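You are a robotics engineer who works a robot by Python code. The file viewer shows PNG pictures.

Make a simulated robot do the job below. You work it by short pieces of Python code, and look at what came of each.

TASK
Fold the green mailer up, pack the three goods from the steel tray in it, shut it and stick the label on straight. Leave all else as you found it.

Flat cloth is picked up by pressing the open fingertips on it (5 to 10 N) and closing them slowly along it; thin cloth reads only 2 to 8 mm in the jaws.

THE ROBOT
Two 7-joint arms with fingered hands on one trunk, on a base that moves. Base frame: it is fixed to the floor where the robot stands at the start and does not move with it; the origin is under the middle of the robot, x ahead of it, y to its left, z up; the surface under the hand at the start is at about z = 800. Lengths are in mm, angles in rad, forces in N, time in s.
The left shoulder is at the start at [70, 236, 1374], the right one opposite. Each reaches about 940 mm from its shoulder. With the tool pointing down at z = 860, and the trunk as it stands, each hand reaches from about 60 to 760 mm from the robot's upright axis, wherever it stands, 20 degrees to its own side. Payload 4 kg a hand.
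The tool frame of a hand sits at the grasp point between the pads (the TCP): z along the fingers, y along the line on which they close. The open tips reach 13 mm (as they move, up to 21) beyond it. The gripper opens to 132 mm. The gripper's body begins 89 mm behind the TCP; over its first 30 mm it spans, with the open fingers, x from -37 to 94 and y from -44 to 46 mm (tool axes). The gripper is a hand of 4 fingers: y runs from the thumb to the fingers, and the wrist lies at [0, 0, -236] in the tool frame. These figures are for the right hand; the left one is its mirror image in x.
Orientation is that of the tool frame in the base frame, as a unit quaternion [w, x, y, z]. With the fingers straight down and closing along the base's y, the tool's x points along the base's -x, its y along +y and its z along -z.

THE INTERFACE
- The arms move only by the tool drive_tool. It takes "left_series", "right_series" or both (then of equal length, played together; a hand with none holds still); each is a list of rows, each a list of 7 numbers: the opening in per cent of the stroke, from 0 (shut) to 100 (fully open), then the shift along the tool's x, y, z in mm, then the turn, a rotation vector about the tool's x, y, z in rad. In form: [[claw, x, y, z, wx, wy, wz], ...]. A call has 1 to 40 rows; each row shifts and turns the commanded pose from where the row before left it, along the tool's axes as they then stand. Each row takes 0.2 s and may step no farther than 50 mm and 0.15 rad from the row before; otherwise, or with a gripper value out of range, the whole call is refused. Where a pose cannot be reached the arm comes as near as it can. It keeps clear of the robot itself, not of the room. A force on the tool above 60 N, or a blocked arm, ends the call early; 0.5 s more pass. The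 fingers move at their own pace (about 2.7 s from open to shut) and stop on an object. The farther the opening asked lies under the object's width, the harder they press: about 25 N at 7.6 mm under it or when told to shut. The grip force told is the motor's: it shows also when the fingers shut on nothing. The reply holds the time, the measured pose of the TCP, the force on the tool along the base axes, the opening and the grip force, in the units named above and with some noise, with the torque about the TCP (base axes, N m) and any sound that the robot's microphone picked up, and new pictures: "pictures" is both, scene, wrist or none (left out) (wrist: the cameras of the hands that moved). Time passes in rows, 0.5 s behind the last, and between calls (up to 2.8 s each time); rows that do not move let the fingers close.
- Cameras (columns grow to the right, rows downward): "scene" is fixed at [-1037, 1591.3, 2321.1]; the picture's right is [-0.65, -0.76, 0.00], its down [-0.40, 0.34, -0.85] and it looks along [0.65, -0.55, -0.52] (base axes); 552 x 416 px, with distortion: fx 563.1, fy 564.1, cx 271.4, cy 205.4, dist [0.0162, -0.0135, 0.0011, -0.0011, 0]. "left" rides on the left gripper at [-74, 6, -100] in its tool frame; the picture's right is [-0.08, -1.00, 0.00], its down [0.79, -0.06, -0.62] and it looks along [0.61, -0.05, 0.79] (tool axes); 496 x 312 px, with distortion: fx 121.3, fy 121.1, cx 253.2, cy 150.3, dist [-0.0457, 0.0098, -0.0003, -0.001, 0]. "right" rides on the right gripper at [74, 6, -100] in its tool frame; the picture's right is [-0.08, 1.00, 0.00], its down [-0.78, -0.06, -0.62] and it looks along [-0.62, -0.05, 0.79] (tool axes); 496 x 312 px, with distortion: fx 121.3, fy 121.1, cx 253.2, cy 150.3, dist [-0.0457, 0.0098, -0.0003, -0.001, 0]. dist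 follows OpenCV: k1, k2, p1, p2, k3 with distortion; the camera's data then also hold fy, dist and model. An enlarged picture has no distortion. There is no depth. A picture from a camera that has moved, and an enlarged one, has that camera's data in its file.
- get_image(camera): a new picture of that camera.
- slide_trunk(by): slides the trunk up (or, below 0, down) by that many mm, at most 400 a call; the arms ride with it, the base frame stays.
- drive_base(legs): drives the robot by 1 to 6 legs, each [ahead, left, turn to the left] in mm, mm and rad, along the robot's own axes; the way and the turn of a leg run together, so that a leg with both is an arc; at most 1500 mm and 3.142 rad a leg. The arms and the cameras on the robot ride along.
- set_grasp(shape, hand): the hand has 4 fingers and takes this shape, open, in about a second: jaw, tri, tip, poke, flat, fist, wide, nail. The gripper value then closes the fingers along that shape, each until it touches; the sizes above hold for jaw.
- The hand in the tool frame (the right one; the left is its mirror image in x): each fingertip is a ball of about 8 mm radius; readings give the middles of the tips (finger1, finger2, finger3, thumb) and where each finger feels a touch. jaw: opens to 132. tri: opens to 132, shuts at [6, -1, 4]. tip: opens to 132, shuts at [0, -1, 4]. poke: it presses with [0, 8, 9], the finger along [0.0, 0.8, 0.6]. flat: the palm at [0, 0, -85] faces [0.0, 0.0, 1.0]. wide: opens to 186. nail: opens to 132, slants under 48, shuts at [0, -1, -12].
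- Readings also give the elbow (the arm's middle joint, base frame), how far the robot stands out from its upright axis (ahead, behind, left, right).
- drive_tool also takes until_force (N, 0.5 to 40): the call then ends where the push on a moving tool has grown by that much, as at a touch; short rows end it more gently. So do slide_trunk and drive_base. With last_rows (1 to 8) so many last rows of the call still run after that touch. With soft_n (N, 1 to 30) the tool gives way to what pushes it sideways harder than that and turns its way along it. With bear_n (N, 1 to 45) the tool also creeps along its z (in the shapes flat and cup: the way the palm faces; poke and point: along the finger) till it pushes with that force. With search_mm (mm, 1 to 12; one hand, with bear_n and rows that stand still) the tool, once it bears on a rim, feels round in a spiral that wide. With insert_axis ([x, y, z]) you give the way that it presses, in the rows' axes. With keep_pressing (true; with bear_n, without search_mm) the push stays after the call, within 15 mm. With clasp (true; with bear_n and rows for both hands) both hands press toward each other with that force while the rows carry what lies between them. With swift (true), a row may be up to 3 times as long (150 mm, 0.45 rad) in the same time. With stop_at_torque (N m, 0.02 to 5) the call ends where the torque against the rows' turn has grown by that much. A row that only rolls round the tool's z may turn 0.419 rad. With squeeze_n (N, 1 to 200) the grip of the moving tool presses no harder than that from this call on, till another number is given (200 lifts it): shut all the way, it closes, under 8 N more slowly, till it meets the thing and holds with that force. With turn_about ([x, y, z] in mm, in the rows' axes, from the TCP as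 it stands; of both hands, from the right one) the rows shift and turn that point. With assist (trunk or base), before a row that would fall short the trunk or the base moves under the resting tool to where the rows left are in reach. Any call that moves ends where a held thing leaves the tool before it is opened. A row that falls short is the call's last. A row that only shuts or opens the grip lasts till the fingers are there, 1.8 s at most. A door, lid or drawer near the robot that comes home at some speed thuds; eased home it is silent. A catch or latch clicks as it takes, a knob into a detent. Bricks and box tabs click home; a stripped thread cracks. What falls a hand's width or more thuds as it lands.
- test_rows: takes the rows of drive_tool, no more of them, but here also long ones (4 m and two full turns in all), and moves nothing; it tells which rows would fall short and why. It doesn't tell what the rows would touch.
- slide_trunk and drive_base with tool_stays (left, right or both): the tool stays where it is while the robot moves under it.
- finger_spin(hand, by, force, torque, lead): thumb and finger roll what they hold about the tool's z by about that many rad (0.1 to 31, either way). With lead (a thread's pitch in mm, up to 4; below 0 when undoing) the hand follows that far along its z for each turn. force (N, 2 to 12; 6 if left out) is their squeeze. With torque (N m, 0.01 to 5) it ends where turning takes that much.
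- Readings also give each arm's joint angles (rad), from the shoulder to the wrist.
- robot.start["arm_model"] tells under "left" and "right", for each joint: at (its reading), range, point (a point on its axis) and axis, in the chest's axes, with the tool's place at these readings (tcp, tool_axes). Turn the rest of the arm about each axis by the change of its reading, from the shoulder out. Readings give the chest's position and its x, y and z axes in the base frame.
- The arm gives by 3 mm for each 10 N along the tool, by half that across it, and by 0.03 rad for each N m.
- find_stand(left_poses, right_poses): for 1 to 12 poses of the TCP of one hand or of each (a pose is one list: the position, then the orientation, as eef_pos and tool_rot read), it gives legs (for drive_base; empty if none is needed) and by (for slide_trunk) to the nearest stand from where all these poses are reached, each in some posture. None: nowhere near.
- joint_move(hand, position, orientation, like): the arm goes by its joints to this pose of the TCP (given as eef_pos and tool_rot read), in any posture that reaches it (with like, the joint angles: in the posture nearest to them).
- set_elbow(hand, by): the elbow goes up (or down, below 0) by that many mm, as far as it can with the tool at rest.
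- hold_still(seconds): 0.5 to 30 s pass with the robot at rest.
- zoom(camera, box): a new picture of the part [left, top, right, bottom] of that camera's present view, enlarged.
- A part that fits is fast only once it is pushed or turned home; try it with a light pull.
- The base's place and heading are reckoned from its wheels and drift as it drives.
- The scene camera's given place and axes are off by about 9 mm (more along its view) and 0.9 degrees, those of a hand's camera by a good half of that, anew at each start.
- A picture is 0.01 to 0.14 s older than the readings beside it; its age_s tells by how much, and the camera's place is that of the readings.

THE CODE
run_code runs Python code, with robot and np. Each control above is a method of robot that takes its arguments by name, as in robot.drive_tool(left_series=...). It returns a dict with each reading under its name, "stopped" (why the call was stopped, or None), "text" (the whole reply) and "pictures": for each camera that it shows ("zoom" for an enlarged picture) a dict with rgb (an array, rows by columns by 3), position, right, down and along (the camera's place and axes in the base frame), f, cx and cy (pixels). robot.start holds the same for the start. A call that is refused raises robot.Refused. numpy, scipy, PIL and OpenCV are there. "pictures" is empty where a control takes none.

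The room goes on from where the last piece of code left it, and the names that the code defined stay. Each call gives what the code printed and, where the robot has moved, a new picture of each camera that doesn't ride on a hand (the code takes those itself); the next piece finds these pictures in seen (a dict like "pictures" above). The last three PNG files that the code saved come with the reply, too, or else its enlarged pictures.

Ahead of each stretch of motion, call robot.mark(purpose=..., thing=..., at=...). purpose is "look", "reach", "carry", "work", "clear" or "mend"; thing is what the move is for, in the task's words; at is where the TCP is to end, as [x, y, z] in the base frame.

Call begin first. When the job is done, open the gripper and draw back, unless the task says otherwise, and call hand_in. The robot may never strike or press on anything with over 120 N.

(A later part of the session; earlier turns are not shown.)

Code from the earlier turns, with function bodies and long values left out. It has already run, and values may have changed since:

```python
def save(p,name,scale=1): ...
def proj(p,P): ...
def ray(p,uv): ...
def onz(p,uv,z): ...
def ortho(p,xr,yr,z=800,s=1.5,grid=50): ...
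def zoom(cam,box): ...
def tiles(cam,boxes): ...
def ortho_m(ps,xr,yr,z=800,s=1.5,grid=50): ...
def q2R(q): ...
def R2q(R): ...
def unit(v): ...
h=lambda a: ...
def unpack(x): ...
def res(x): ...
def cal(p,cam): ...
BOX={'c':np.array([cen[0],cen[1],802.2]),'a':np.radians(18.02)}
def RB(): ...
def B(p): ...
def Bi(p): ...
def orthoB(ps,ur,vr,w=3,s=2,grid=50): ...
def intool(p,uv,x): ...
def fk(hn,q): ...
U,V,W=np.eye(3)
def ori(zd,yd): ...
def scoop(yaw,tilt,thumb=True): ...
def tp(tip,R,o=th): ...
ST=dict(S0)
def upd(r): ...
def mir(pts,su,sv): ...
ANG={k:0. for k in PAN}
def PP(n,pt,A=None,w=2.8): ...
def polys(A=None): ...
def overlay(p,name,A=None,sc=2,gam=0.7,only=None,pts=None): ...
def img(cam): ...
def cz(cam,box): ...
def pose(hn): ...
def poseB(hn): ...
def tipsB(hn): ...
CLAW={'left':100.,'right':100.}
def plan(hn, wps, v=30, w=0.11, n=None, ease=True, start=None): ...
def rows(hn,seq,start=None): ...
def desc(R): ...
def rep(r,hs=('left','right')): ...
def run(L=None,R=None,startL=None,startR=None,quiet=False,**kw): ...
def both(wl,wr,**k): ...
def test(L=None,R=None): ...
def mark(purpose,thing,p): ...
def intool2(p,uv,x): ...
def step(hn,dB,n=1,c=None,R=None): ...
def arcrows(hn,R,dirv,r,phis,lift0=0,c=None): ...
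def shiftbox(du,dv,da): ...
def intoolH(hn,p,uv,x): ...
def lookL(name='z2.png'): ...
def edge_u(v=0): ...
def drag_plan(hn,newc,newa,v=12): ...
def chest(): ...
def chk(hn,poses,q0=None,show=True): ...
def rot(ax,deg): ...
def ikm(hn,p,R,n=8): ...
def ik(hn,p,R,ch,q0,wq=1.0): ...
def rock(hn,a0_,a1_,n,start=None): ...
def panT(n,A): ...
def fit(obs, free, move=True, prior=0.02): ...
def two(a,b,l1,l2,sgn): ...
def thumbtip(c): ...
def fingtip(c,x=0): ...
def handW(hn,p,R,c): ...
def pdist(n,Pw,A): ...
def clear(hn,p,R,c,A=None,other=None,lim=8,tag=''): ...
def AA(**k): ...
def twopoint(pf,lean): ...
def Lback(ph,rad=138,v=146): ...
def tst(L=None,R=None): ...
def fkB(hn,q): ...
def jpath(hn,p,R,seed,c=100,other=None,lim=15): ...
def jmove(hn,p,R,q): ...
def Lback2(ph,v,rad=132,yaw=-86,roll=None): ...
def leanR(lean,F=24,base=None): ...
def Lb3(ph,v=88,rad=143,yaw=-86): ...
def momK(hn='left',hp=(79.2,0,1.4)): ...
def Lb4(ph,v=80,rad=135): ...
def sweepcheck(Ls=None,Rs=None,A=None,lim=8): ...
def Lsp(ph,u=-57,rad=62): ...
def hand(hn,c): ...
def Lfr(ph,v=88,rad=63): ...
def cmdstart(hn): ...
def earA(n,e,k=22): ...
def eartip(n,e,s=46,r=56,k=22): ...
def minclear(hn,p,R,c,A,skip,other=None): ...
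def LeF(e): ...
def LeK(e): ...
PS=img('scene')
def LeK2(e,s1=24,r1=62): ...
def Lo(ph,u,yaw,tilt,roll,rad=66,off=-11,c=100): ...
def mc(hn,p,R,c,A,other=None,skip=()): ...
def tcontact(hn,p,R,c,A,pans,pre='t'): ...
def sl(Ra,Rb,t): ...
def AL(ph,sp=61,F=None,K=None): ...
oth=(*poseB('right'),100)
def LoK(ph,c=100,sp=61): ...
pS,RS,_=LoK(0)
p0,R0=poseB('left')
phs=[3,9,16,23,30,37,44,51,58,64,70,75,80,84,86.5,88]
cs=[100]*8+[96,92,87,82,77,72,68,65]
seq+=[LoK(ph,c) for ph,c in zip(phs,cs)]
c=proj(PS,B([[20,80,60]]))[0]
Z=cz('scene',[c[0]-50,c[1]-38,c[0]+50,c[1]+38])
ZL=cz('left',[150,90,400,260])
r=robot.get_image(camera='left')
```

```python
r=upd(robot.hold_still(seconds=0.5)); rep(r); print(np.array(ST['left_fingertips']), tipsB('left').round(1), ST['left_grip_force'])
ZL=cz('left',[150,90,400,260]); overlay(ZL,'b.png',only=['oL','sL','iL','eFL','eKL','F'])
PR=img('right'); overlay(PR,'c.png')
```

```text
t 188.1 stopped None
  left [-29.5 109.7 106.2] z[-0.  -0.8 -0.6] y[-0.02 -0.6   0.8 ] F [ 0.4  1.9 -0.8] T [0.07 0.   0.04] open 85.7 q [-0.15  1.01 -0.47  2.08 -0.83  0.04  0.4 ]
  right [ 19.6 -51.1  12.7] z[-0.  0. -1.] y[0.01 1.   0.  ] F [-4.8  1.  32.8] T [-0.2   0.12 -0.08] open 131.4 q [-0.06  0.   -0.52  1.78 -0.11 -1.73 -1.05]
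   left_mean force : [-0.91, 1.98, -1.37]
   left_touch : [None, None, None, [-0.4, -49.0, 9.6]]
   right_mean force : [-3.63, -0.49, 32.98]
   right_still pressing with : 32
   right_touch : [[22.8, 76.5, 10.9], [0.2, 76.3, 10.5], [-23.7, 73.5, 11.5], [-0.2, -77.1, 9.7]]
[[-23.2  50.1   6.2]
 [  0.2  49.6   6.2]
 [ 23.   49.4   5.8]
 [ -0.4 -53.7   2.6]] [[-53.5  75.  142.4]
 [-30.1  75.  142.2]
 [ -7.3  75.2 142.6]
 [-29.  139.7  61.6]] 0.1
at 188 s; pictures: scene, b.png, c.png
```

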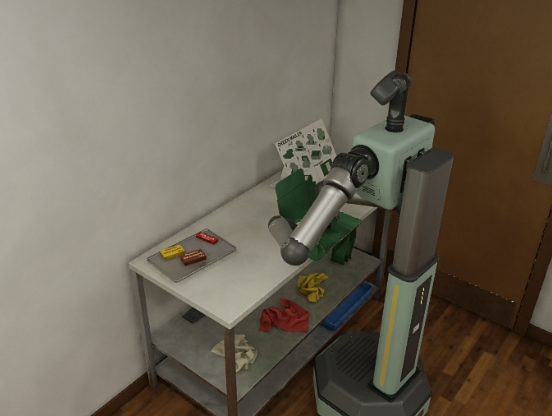

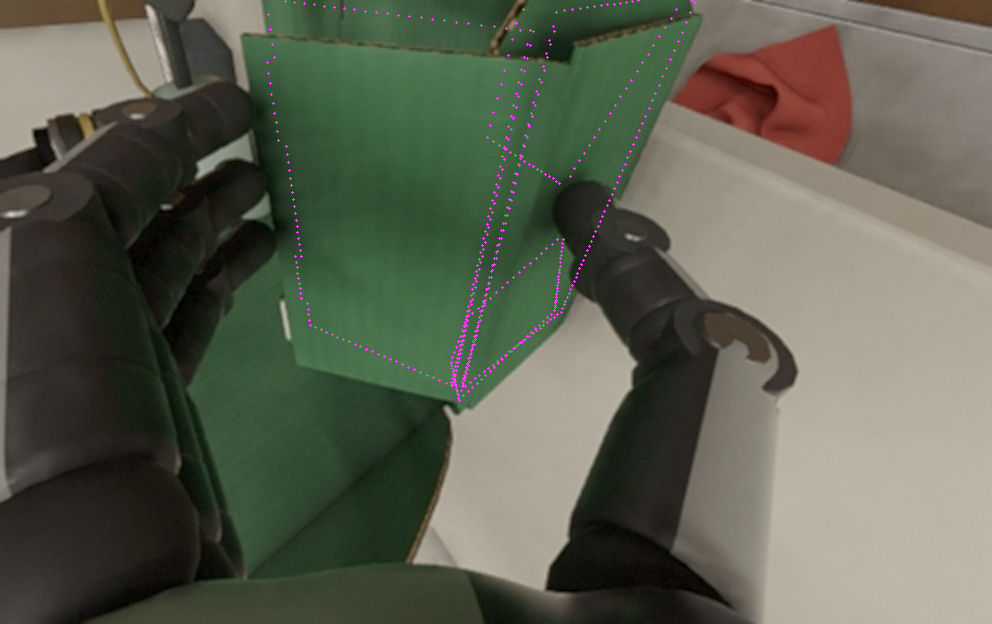

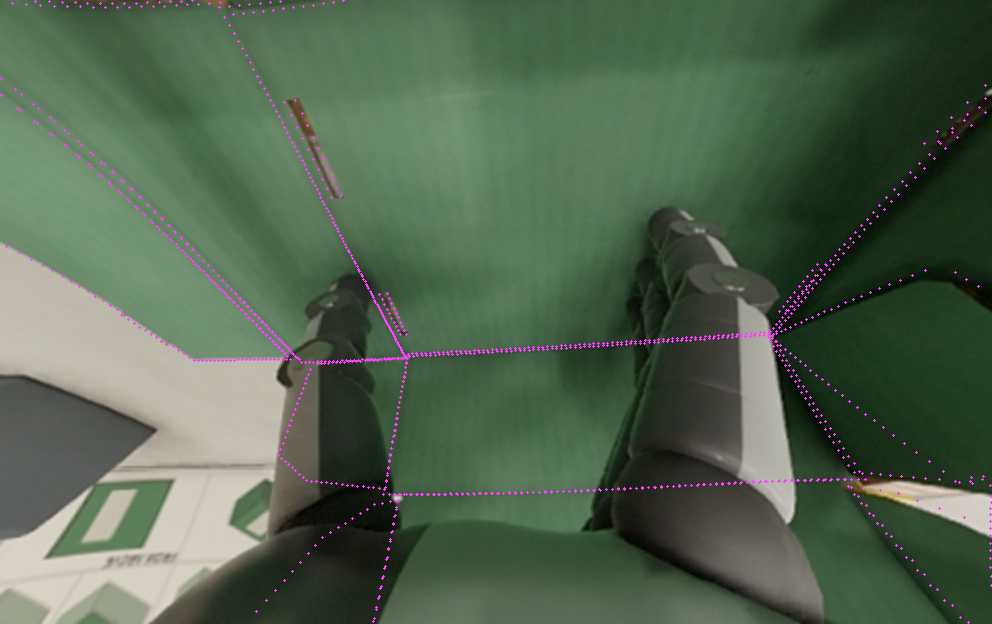

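```python
c_,a_=BOX['c'].copy(),BOX['a']; A0=dict(ANG)
obs=[(ZL,(574,45),'oL',(-80.7,202.5,0)),(ZL,(243,36),'iL',(-73.4,284,0)),(ZL,(296,362),'iL',(73.4,284,0)),(ZL,(466,410),'oL',(80.7,202.5,0)),(ZL,(701,17),'oL',(-80.7,123.5,0)),(ZL,(570,64),'sL',(-76.5,202.5,0)),(ZL,(565,320),'oL',(80.7,123.5,0))]
fit(obs,['oL','iL'],move=True)
overlay(ZL,'b.png',only=['oL','sL','iL','eFL','eKL','F'])
print(BOX); BOX['c'],BOX['a']=c_,a_
ZT=cz('left',[230,40,400,147]); overlay(ZT,'a.png',only=[],gam=.6)
ZR=cz('right',[356,0,496,260]); overlay(ZR,'c.png',only=[],gam=.45)
```

```text
{'oL': np.float64(85.8), 'iL': np.float64(22.9)} move [ 5.2   0.69 -0.31] res [ 0.1  0.3 -0.3  0.   1.1  0.2  1.  -1.9  0.6 -1.1 -0.8  0.3 -1.6  0.9]
{'c': array([443.82,  73.66, 800.9 ]), 'a': np.float64(0.21888365965361428)}
at 188 s; pictures: b.png, a.png, c.png
```

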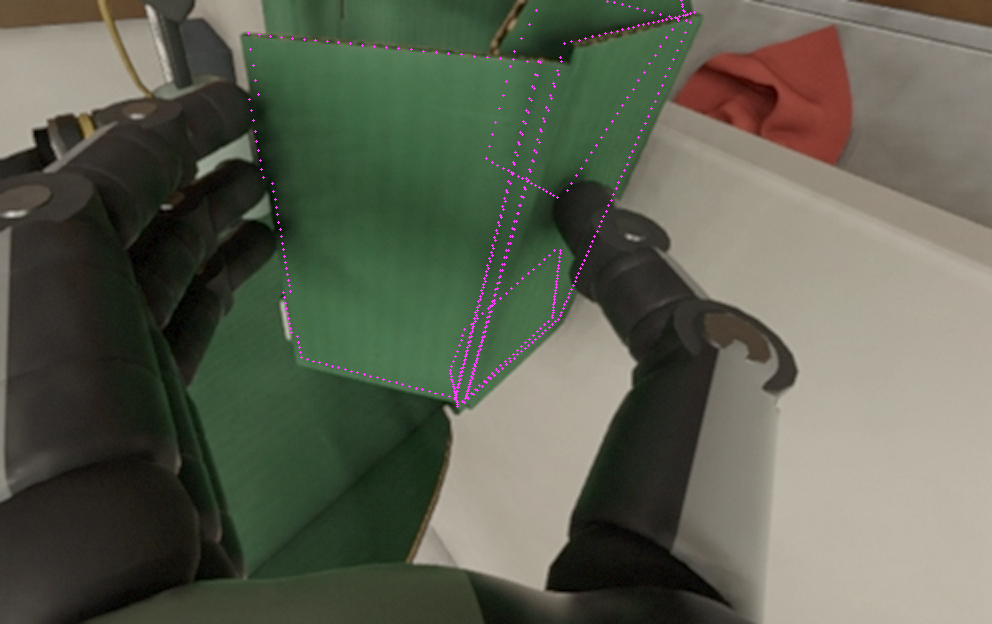

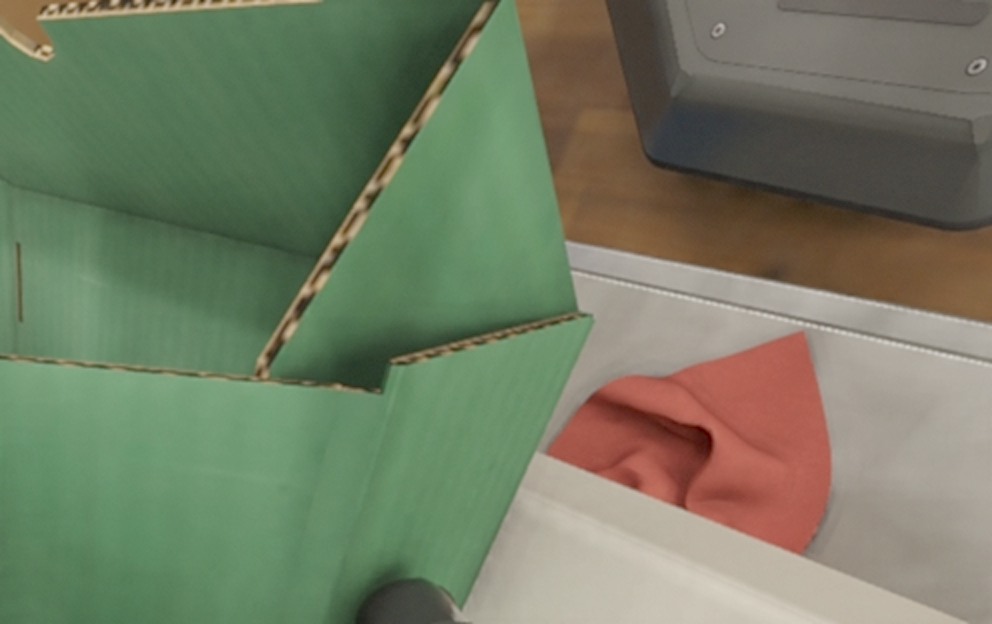

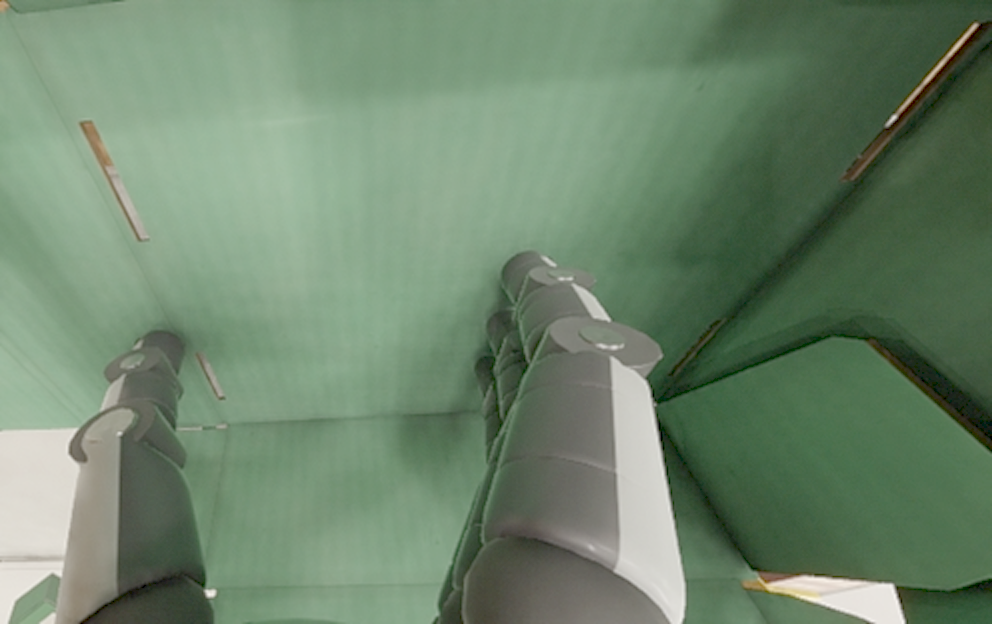

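```python
def pinchpose(tv,th_,fv,fh,u,c=None,sg=1):
    # thumb-tip centre (tv,th_), finger-tip centres (fv,fh); sg=+1 left wall
    d=np.array([0,fv-tv,fh-th_]); L=np.linalg.norm(d); cc=(L-17.5)/1.32 if c is None else c
    y=d/L; z=np.cross(U,y)*sg; R=ori(z,y)
    o=fingtip(cc)-thumbtip(cc); R=R@rot(U,-np.degrees(np.arctan2(o[2],o[1])))
    return np.array([u,tv,th_])-R@thumbtip(cc),R,cc
def fing(beta,rho,outer=88,sp1=None):
    tot=180-beta; sp1=(tot-outer)/2 if sp1 is None else sp1
    a=np.radians(outer); h1=np.array([123.5+79*np.cos(a),1.4+79*np.sin(a)]); a2=np.radians(outer+sp1); h2=h1+6*np.array([np.cos(a2),np.sin(a2)])
    t=np.radians(tot); d=np.array([np.cos(t),np.sin(t)]); nn=np.array([np.sin(t),-np.cos(t)])
    return h2+rho*d+9.9*nn
T=tipsB('left'); print(T.round(1))
f1=fing(10,19)+[.8,0]; print(f1)
N=12; seq=[]
for i in range(1,N+1):
    t=i/N; f=T[:3].mean(0)[1:]*(1-t)+f1*t; tv=np.interp(t,[0,.4,1],[139.5,138,137.2]); th_=np.interp(t,[0,1],[61.5,57])
    seq.append(pinchpose(tv,th_,f[0],f[1],np.interp(t,[0,.8,1],[-29,-12,-12])))
print([round(s[2],1) for s in seq]); print(desc(seq[0][1]),desc(seq[-1][1]),seq[-1][0]); print(tst(seq))
clear('left',*seq[-1],AA(oL=88,sL=41,iL=41,K=90,F=90),oth,lim=15)
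```

```text
[[-53.5  75.  142.4]
 [-30.1  75.  142.2]
 [ -7.3  75.2 142.6]
 [-29.  139.7  61.6]]
[106.29  98.06]
[np.float64(61.7), np.float64(58.4), np.float64(55.1), np.float64(51.7), np.float64(48.4), np.float64(45.2), np.float64(41.9), np.float64(38.7), np.float64(35.4), np.float64(32.2), np.float64(28.9), np.float64(25.7)]
z[ 0.   -0.79 -0.61] y[ 0.   -0.61  0.79] z[ 0.   -0.81 -0.58] y[ 0.   -0.58  0.81] [-12.   124.84  80.68]
every row is in reach
 left [-12. 125.  81.] eFL/ttip:3.6 eFL/t0:11.2 eKL/ttip:12.3 oL/ttip:0.9 oL/t0:8.4 sL/ftip:12.1 iL/ftip:0.2 iL/f0:8.1 dL/f2:6.6
at 188 s; pictures: scene
```

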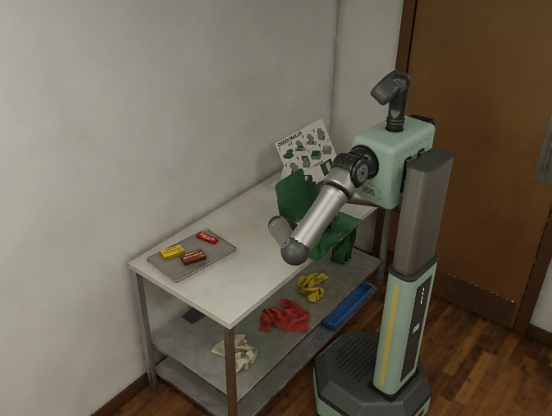

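```python
mark('work','mailer: left inner wall',seq[-1][0])
r=run(L=seq+[seq[-1]]*2,squeeze_n=20)
print(np.array(ST['left_fingertips']), tipsB('left').round(1), ST['left_grip_force'])
ANG.update(oL=88,sL=41,iL=41)
ZL=cz('left',[150,40,400,260]); overlay(ZL,'a.png',only=[],gam=.6); overlay(ZL,'b.png',only=['oL','sL','iL','eFL','F'])
ZR=cz('right',[300,60,496,300]); overlay(ZR,'c.png',only=[],gam=.45)
```

```text
t 191.4 stopped None
  left [-13.2 124.7  83.8] z[ 0.   -0.81 -0.58] y[ 0.   -0.58  0.81] F [1.  1.9 2.9] T [-0.11  0.01 -0.02] open 46.9 q [-0.12  0.98 -0.49  1.95 -0.84  0.12  0.33]
  right [ 19.7 -51.2  12.7] z[ 0.    0.01 -1.  ] y[0.01 1.   0.01] F [-3.2  0.  32.7] T [-0.22  0.02 -0.08] open 131.4 q [-0.06  0.01 -0.52  1.78 -0.11 -1.72 -1.05]
   left_mean force : [-0.06, 1.15, 2.97]
   left_touch : [[-24.8, 32.8, 13.1], [-1.9, 32.6, 13.9], [21.5, 33.2, 14.3], [1.1, -24.7, 8.8]]
   right_mean force : [-3.62, -1.13, 32.76]
   right_still pressing with : 32
   right_touch : [[22.8, 74.1, 11.2], [0.2, 75.4, 11.3], [-23.4, 73.2, 10.6], [0.7, -78.4, 10.2]]
   left joints allow a turn about the tool's z of : [3.491, -2.793]
[[-23.2  32.7   5.3]
 [ -0.4  33.5   4.8]
 [ 22.9  32.7   4.5]
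 [ -0.2 -29.6   3.1]] [[-36.3 101.4 107.4]
 [-13.5 101.4 108.3]
 [  9.8 102.2 107.8]
 [-13.4 139.4  57.9]] 4.8
at 192 s; pictures: scene, a.png, b.png, c.png
```

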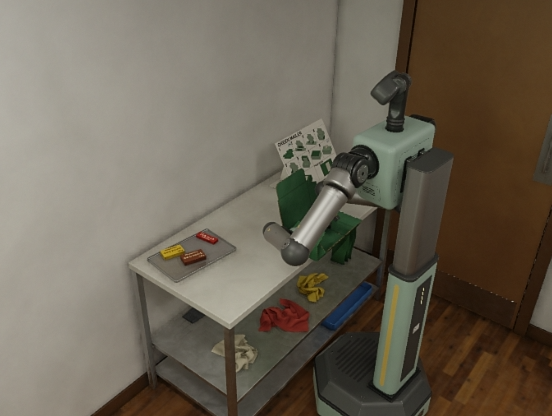

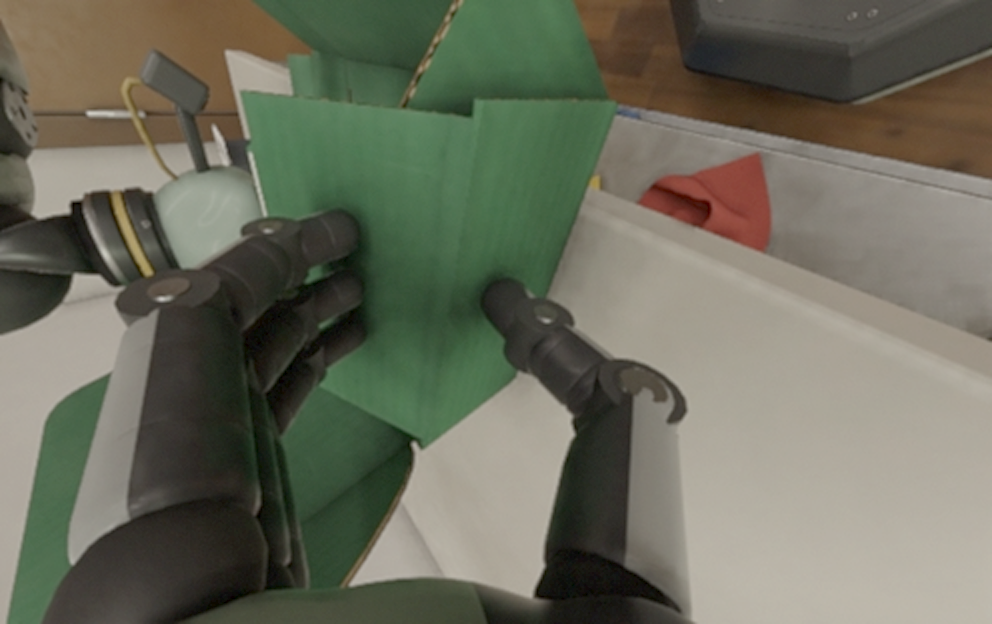

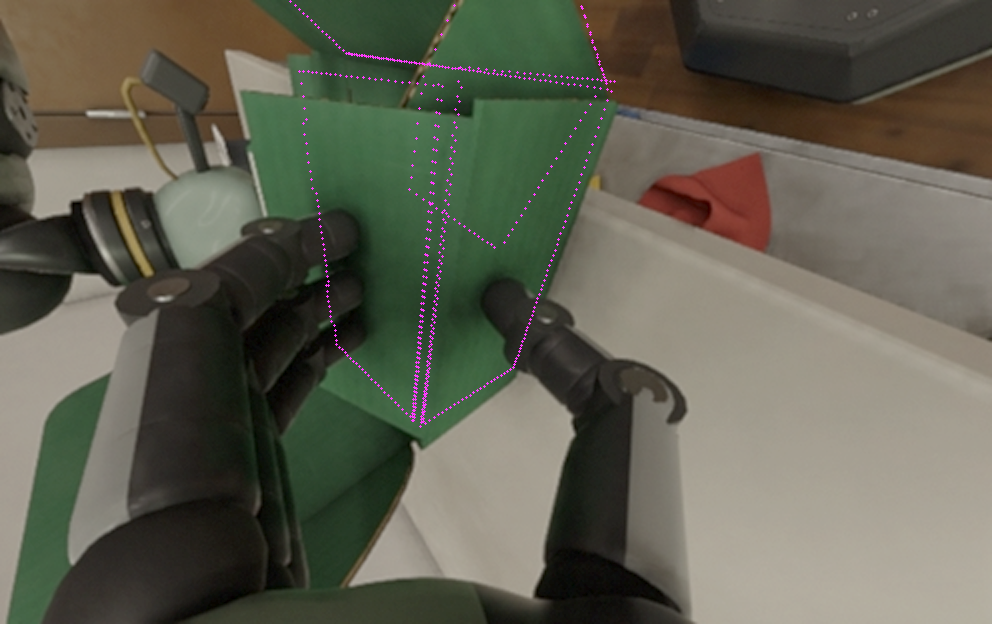

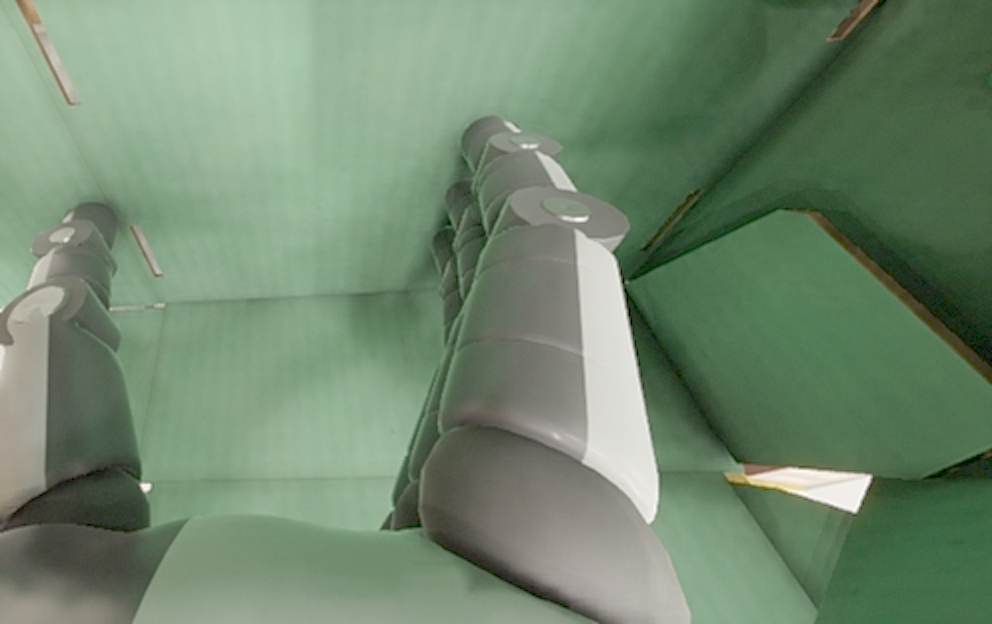

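```python
def look(hs=('left','right'),s=0.5):
    r=upd(robot.hold_still(seconds=s)); rep(r,hs)
    for hn in hs: print(hn,'tips',tipsB(hn).round(1).tolist(),'grip',ST[hn+'_grip_force'],'meanF',(np.array(ST[hn+'_mean force'])@RB()).round(1))
look(['left'])
ZL=cz('left',[150,40,400,260]); overlay(ZL,'a.png',only=[],gam=.6)
```

```text
t 192.5 stopped None
  left [-13.3 124.8  83.7] z[ 0.   -0.81 -0.58] y[ 0.   -0.58  0.81] F [0.6 1.5 3.6] T [-0.09  0.03  0.  ] open 39.7 q [-0.12  0.98 -0.49  1.95 -0.84  0.12  0.33]
   left_mean force : [-0.02, 1.81, 2.8]
   left_touch : [[-24.7, 28.2, 13.7], [-1.5, 27.6, 14.3], [21.0, 28.0, 13.8], [-0.2, -20.4, 9.4]]
   right_mean force : [-2.87, -0.54, 32.41]
   right_still pressing with : 32
   right_touch : [[22.3, 75.2, 11.7], [-0.5, 74.2, 11.5], [-23.1, 74.4, 11.3], [-0.5, -77.8, 9.7]]
left tips [[-35.8, 104.0, 104.6], [-13.3, 104.6, 103.7], [10.1, 105.0, 103.5], [-12.6, 137.0, 61.1]] grip 4.9 meanF [0.4 1.8 2.8]
at 192 s; pictures: scene, a.png
```

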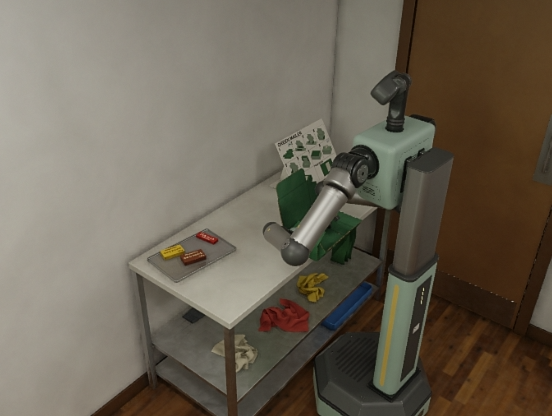

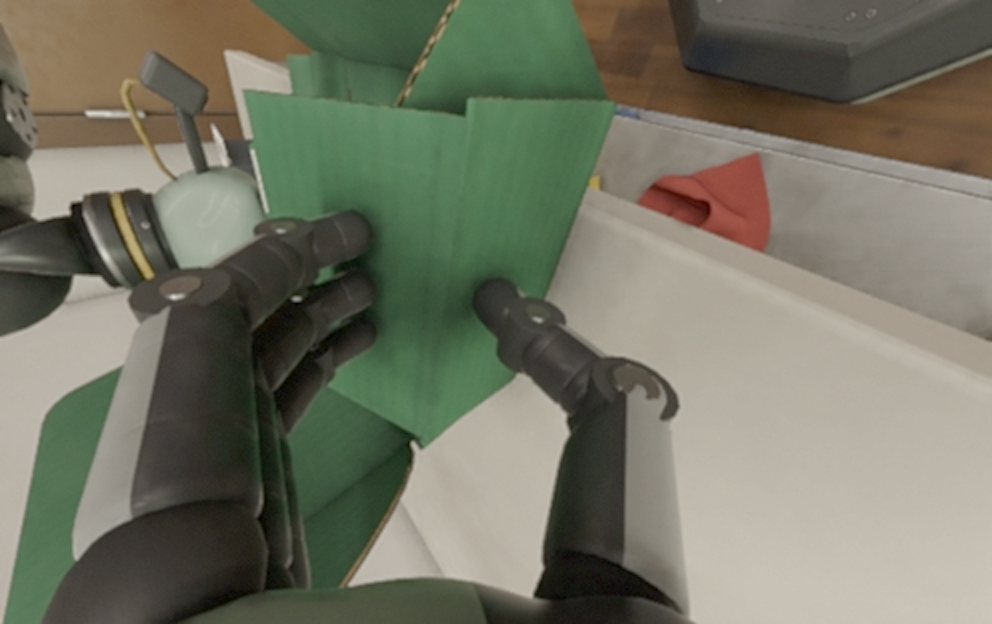

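```python
def fitL(obs,free,off=(5.2,.7,-.3)):
    c_,a_=BOX['c'].copy(),BOX['a']; shiftbox(*off); fit(obs,free,move=False); BOX['c'],BOX['a']=c_,a_
fitL([(ZL,(468,99),'oL',(-80.7,202.5,0)),(ZL,(244,91),'iL',(-73.4,284,0)),(ZL,(423,447),'oL',(80.7,202.5,0)),(ZL,(614,101),'oL',(-80.7,123.5,0)),(ZL,(466,116),'sL',(-76.5,202.5,0))],['oL','iL'])
p,R=poseB('left'); c=CLAW['left']; print(p+R@thumbtip(c),p+R@fingtip(c))
p1,R1,_=pinchpose(137,56.5,105.5,95,-12,c=c); print(p1,desc(R1),p1+R1@fingtip(c))
mark('work','mailer: left inner wall',p1)
seq=plan('left',[(p1,R1,c)],n=3,ease=False)
r=run(L=seq+[seq[-1]]*2)
print(tipsB('left').round(1), ST['left_grip_force'])
ZL=cz('left',[150,40,400,260]); overlay(ZL,'a.png',only=[],gam=.6)
ZR=cz('right',[300,60,496,300]); overlay(ZR,'c.png',only=[],gam=.45)
```

```text
{'oL': np.float64(86.4), 'iL': np.float64(26.5)} move [] res [ 0.9 -0.3 -0.  -0.6  1.  -4.9  0.8 -0.1 -0.1  0.2]
[-13.31 137.25  60.05] [-13.21 106.25 101.07]
[-12.   123.7   79.66] z[ 0.   -0.79 -0.61] y[ 0.   -0.61  0.79] [-12.   104.44  96.29]
t 194.2 stopped stopped in row 5 (left hand): the held thing left the tool; the commanded pose is now the measured one
  left [-10.2 123.3  80. ] z[ 0.   -0.8  -0.61] y[-0.   -0.61  0.8 ] F [-1.2 -0.   4.4] T [-0.12  0.02 -0.02] open 33.9 q [-0.1   0.98 -0.5   1.96 -0.85  0.08  0.34]
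  right [ 19.7 -51.1  12.7] z[ 0.  0. -1.] y[0. 1. 0.] F [-2.4  0.6 31.5] T [-0.25  0.02 -0.1 ] open 131.6 q [-0.06  0.01 -0.52  1.78 -0.11 -1.72 -1.04]
   left_mean force : [-0.78, -0.04, 7.62]
   left_touch : [[-25.0, 25.1, 14.8], [-2.0, 24.6, 14.5], [19.8, 23.7, 14.3], None]
   right_mean force : [-2.54, -0.3, 32.29]
   right_still pressing with : 32
   right_touch : [[23.3, 75.0, 11.1], [-0.9, 75.1, 11.1], [-23.3, 75.6, 11.1], [-0.5, -78.2, 10.2]]
   left joints allow a turn about the tool's z of : [3.491, -2.793]
   stopped in row 5 (left hand) : the held thing left the tool; the commanded pose is now the measured one
[[-33.3 103.6  97.6]
 [ -9.8 104.1  97.7]
 [ 12.8 104.3  97.3]
 [ -9.4 136.1  57.8]] 0.1
at 194 s; pictures: scene, a.png, c.png
```

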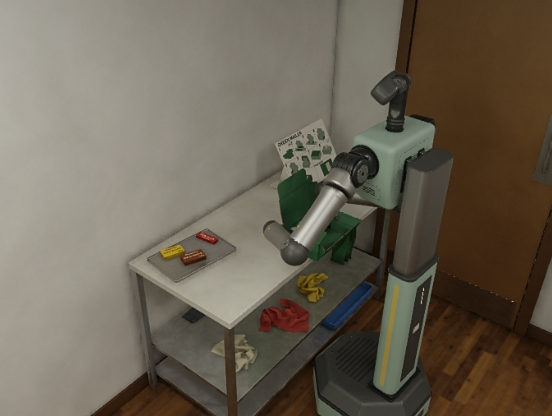

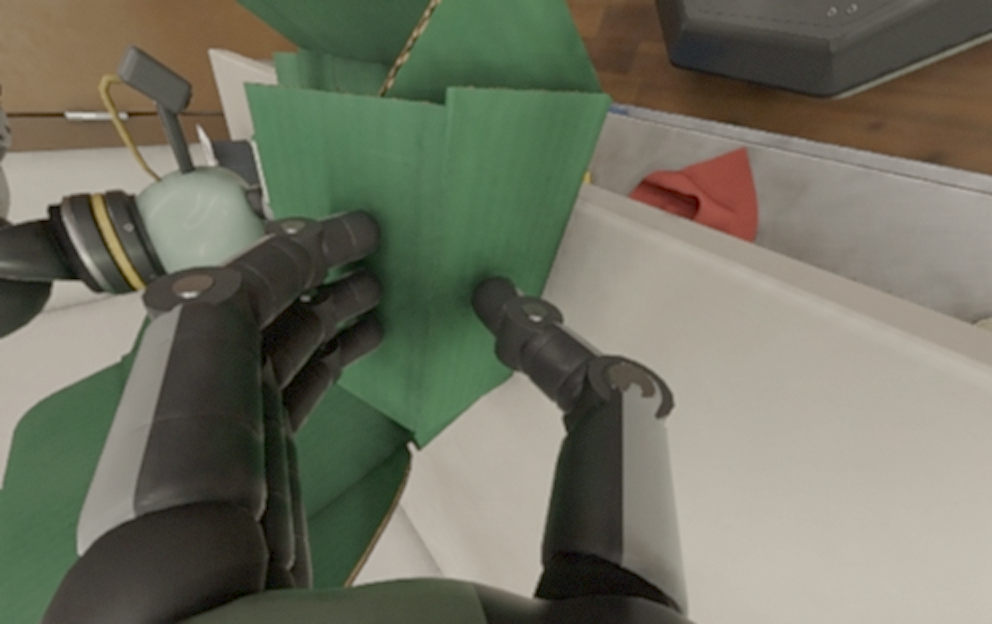

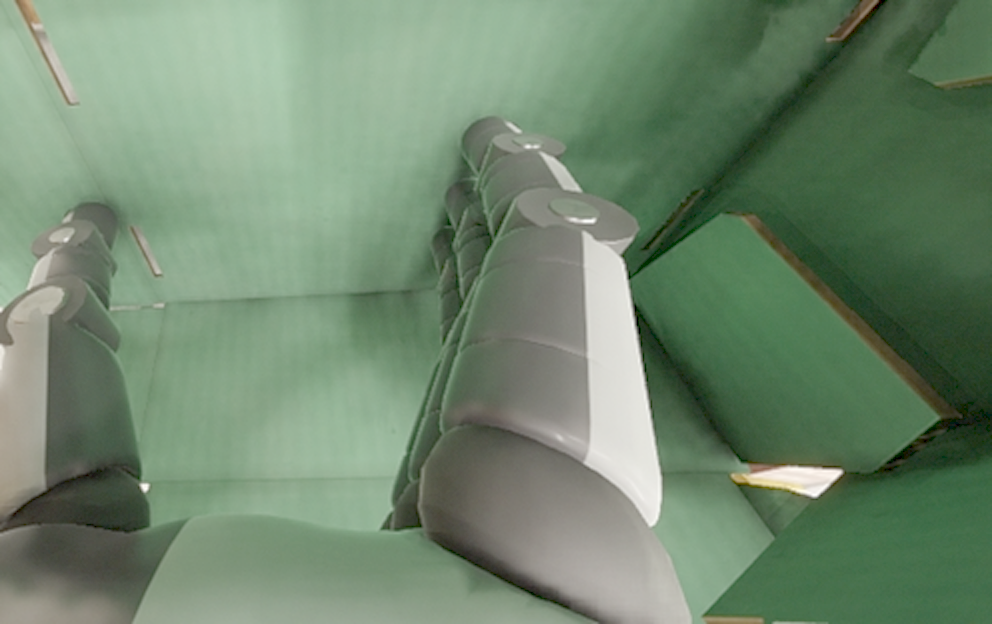

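```python
ANG['sL']=35; ANG['iL']=35
fitL([(ZL,(449,88),'oL',(-80.7,202.5,0)),(ZL,(246,84),'iL',(-73.4,284,0)),(ZL,(419,448),'oL',(80.7,202.5,0)),(ZL,(446,106),'sL',(-76.5,202.5,0))],['oL','iL'])
fit([(ZR,(742,214),'eKL',(86,195,2.8)),(ZR,(945,420),'eKL',(139,195,2.8)),(ZR,(877,472),'eKL',(151.5,170,2.8)),(ZR,(741,463),'eKL',(155,124,2.8)),(ZR,(910,72),'eFL',(-82,191,2.8))],['eKL','K','eFL'],move=False)
overlay(ZR,'c.png',gam=.45,only=['eKL','eFL','iL','K'])
ZR2=cz('right',[400,0,496,100]); overlay(ZR2,'a.png',gam=.45,only=['eKL','eFL','iL','K'])
c=proj(PS,B([[0,60,60]]))[0]; Z=cz('scene',[c[0]-50,c[1]-38,c[0]+50,c[1]+38]); overlay(Z,'b.png',only=['F','eFL','iL','oL','lid'])
```

```text
{'oL': np.float64(90.1), 'iL': np.float64(35.0)} move [] res [ 1.3  0.1 -0.  -0.2 -0.4 -7.1  0.8  0.5]
{'eKL': np.float64(107.4), 'K': np.float64(69.9), 'eFL': np.float64(118.1)} move [] res [ 0.9 -2.8 -0.1 -5.  -2.1 -4.6 -2.  -4.2  0.5 -6.9]
at 194 s; pictures: c.png, a.png, b.png
```

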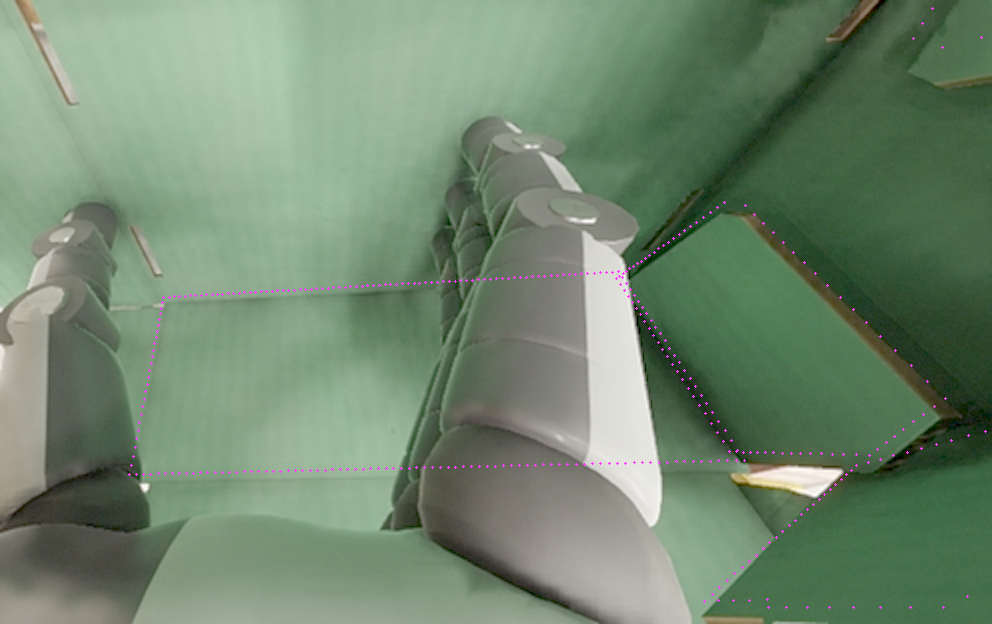

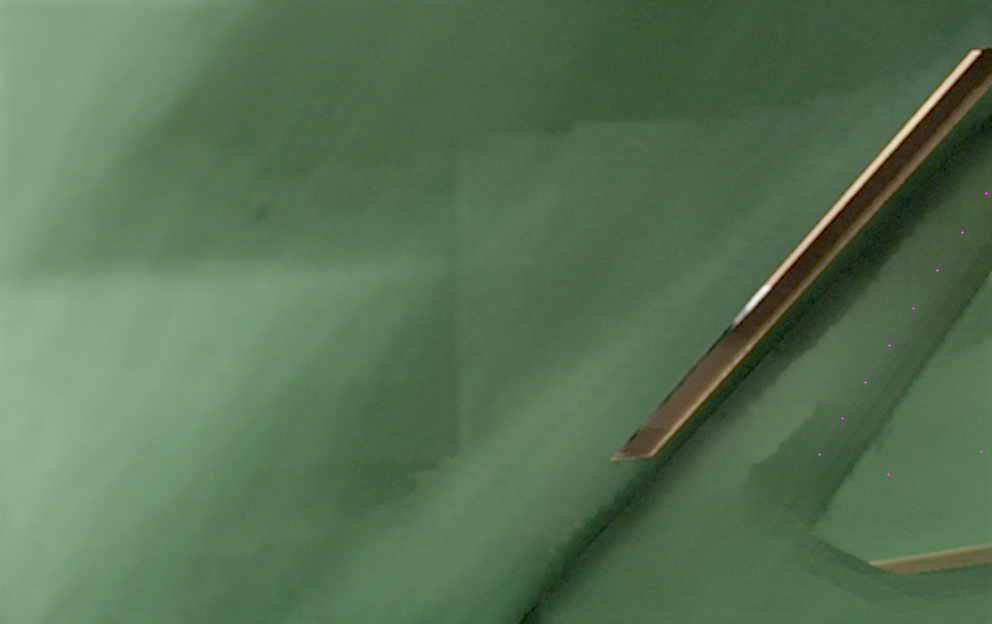

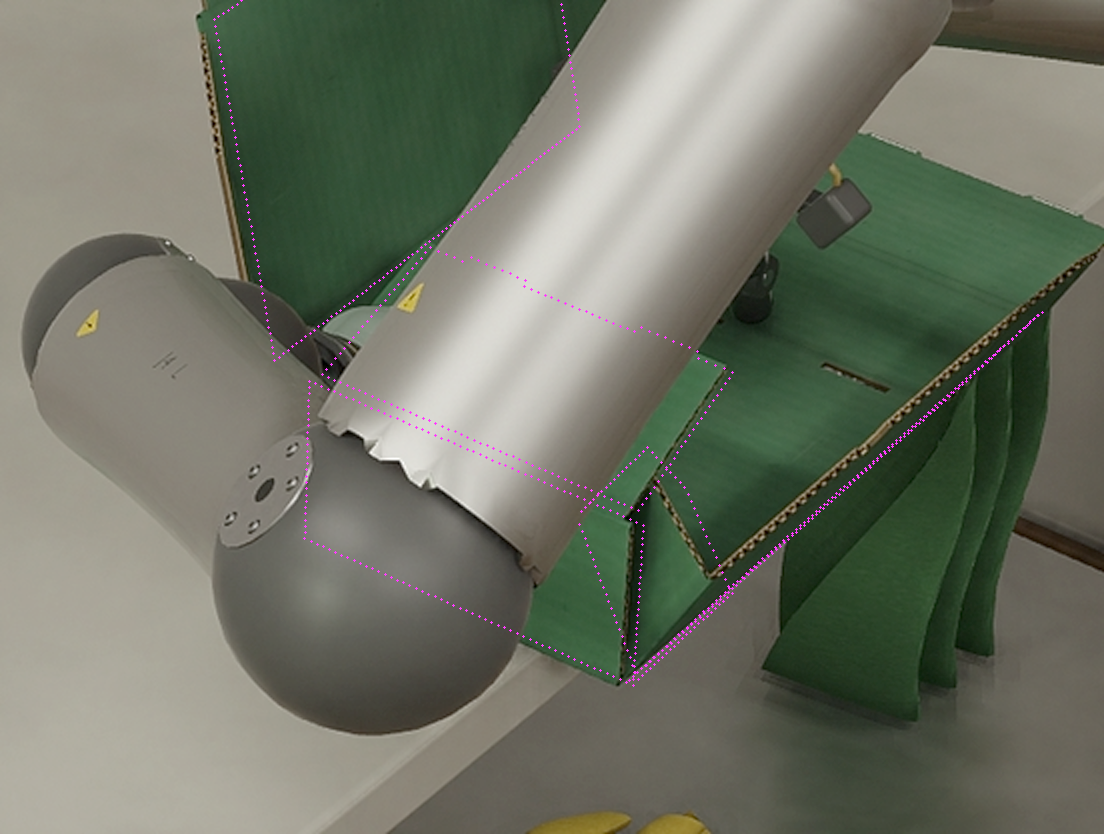

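```python
shiftbox(4.5,0.3,-0.2)
fit([(Z,(708,577),'F',(-157,121,1.4))],['F'],move=False)
p,R=poseB('left'); mark('work','mailer: left inner wall',p+[0,0,-4])
r=upd(robot.drive_tool(left_series=step('left',[0,0,-5],3)+step('left',[0,0,0],3),until_force=10)); rep(r,['left']); print(tipsB('left').round(1))
ZL=cz('left',[150,40,400,260]); overlay(ZL,'a.png',only=[],gam=.6)
ZR=cz('right',[300,60,496,300]); overlay(ZR,'c.png',only=[],gam=.45)
c=proj(PS,B([[0,60,60]]))[0]; Z=cz('scene',[c[0]-50,c[1]-38,c[0]+50,c[1]+38]); overlay(Z,'b.png',only=['F','eFL','iL','oL','lid'])
```

```text
{'F': np.float64(61.0)} move [] res [ 0.4 -0.4]
t 195.7 stopped None
  left [-14.5 122.6  77.7] z[ 0.01 -0.8  -0.6 ] y[-0.  -0.6  0.8] F [ 0.5 -0.6  9.7] T [-0.3   0.09  0.01] open 34.8 q [-0.1   0.97 -0.5   1.95 -0.85  0.09  0.33]
   left_mean force : [-0.09, -0.15, 9.38]
   left_touch : [[-24.2, 26.6, 15.6], [-1.8, 26.7, 15.4], [20.9, 25.9, 14.9], None]
   right_mean force : [-2.74, -0.14, 32.31]
   right_still pressing with : 32
   right_touch : [[23.3, 76.2, 11.4], [0.2, 74.6, 10.7], [-22.7, 76.3, 11.1], [-0.2, -77.8, 10.8]]
   left joints allow a turn about the tool's z of : [3.491, -2.793]
[[-37.5 102.9  95.5]
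 [-14.  103.6  95.5]
 [  8.2 103.5  95.9]
 [-13.8 135.2  55.4]]
at 196 s; pictures: scene, a.png, c.png, b.png
```

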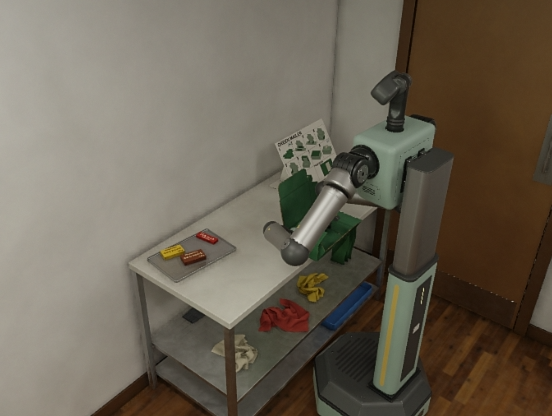

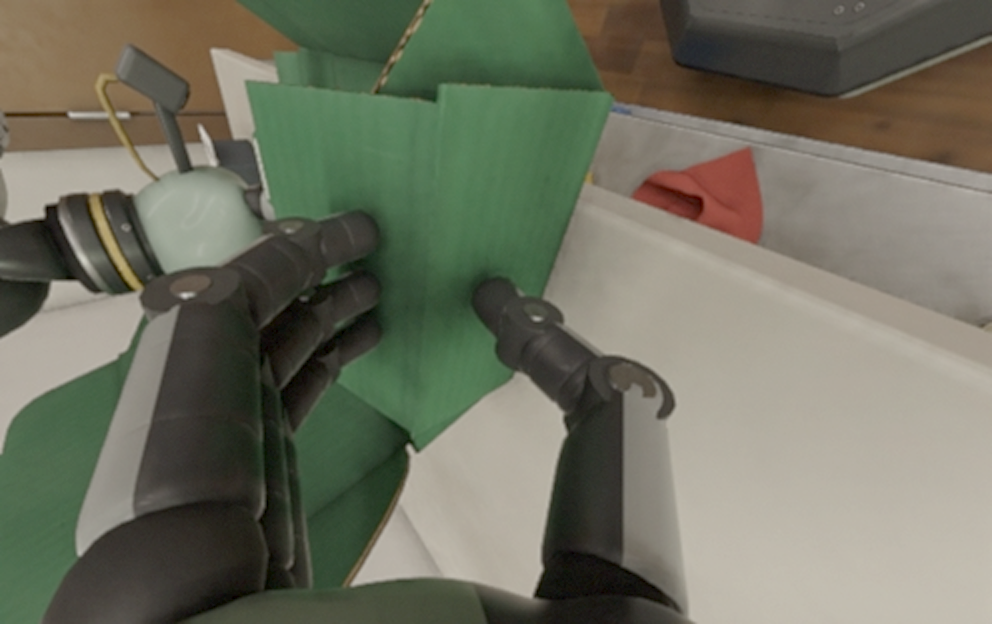

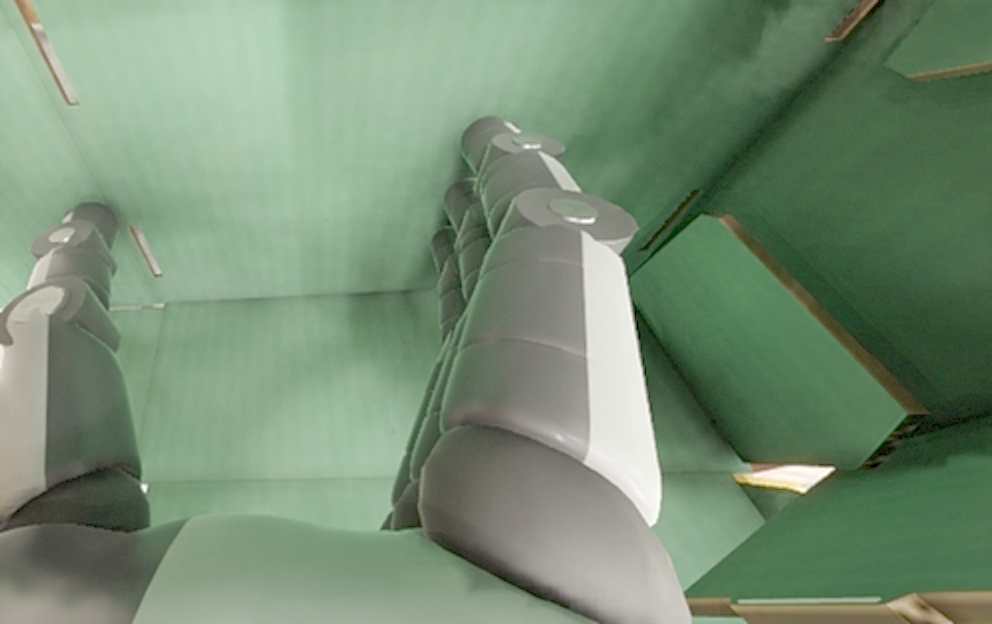

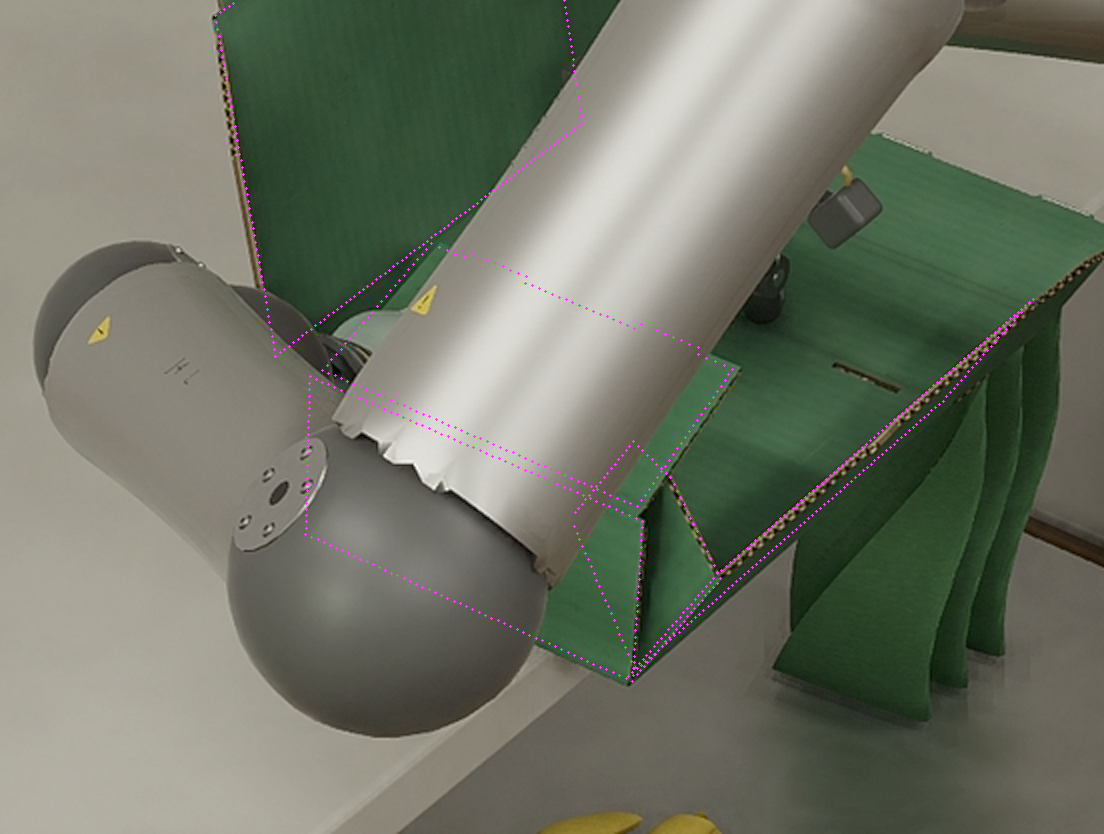

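```python
def fitL(obs,free,off=(.7,.4,-.1)):
    c_,a_=BOX['c'].copy(),BOX['a']; shiftbox(*off); fit(obs,free,move=False); BOX['c'],BOX['a']=c_,a_
ANG['sL']=40
fitL([(ZL,(440,84),'oL',(-80.7,202.5,0)),(ZL,(247,81),'iL',(-73.4,284,0)),(ZL,(418,451),'oL',(80.7,202.5,0)),(ZL,(437,102),'sL',(-76.5,202.5,0))],['oL','iL'])
fit([(ZR,(716,214),'eKL',(86,195,2.8)),(ZR,(915,414),'eKL',(139,195,2.8)),(ZR,(863,470),'eKL',(151.5,170,2.8)),(ZR,(745,463),'eKL',(155,124,2.8)),(ZR,(885,67),'eFL',(-82,191,2.8))],['eKL','K','eFL'],move=False)
ZS=cz('left',[235,60,315,110]); overlay(ZS,'a.png',only=[],gam=.6)
c=proj(PS,B([[-76,118,78]]))[0]; Z2_=cz('scene',[c[0]-14,c[1]-10.5,c[0]+14,c[1]+10.5]); overlay(Z2_,'b.png',only=[])
print(PP('lid',[(312,-112),(312,0)]).round(),PP('tuck',[(383,-80),(383,0)]).round(),PP('dR',[(226,-181),(280,-181)]).round())
```

```text
{'oL': np.float64(90.2), 'iL': np.float64(31.6)} move [] res [ 2.6  0.1  0.  -0.3 -1.  -7.2  2.   0.6]
{'eKL': np.float64(108.3), 'K': np.float64(72.7), 'eFL': np.float64(110.2)} move [] res [ 1.2 -1.5 -0.2 -5.8 -2.  -5.2 -3.7 -2.5 -0.3  5.5]
[[ 127. -112.  229.]
 [ 127.    0.  229.]] [[139. -80. 299.]
 [139.   0. 299.]] [[ 113. -181.  144.]
 [ 122. -181.  197.]]
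at 196 s; pictures: a.png, b.png
```

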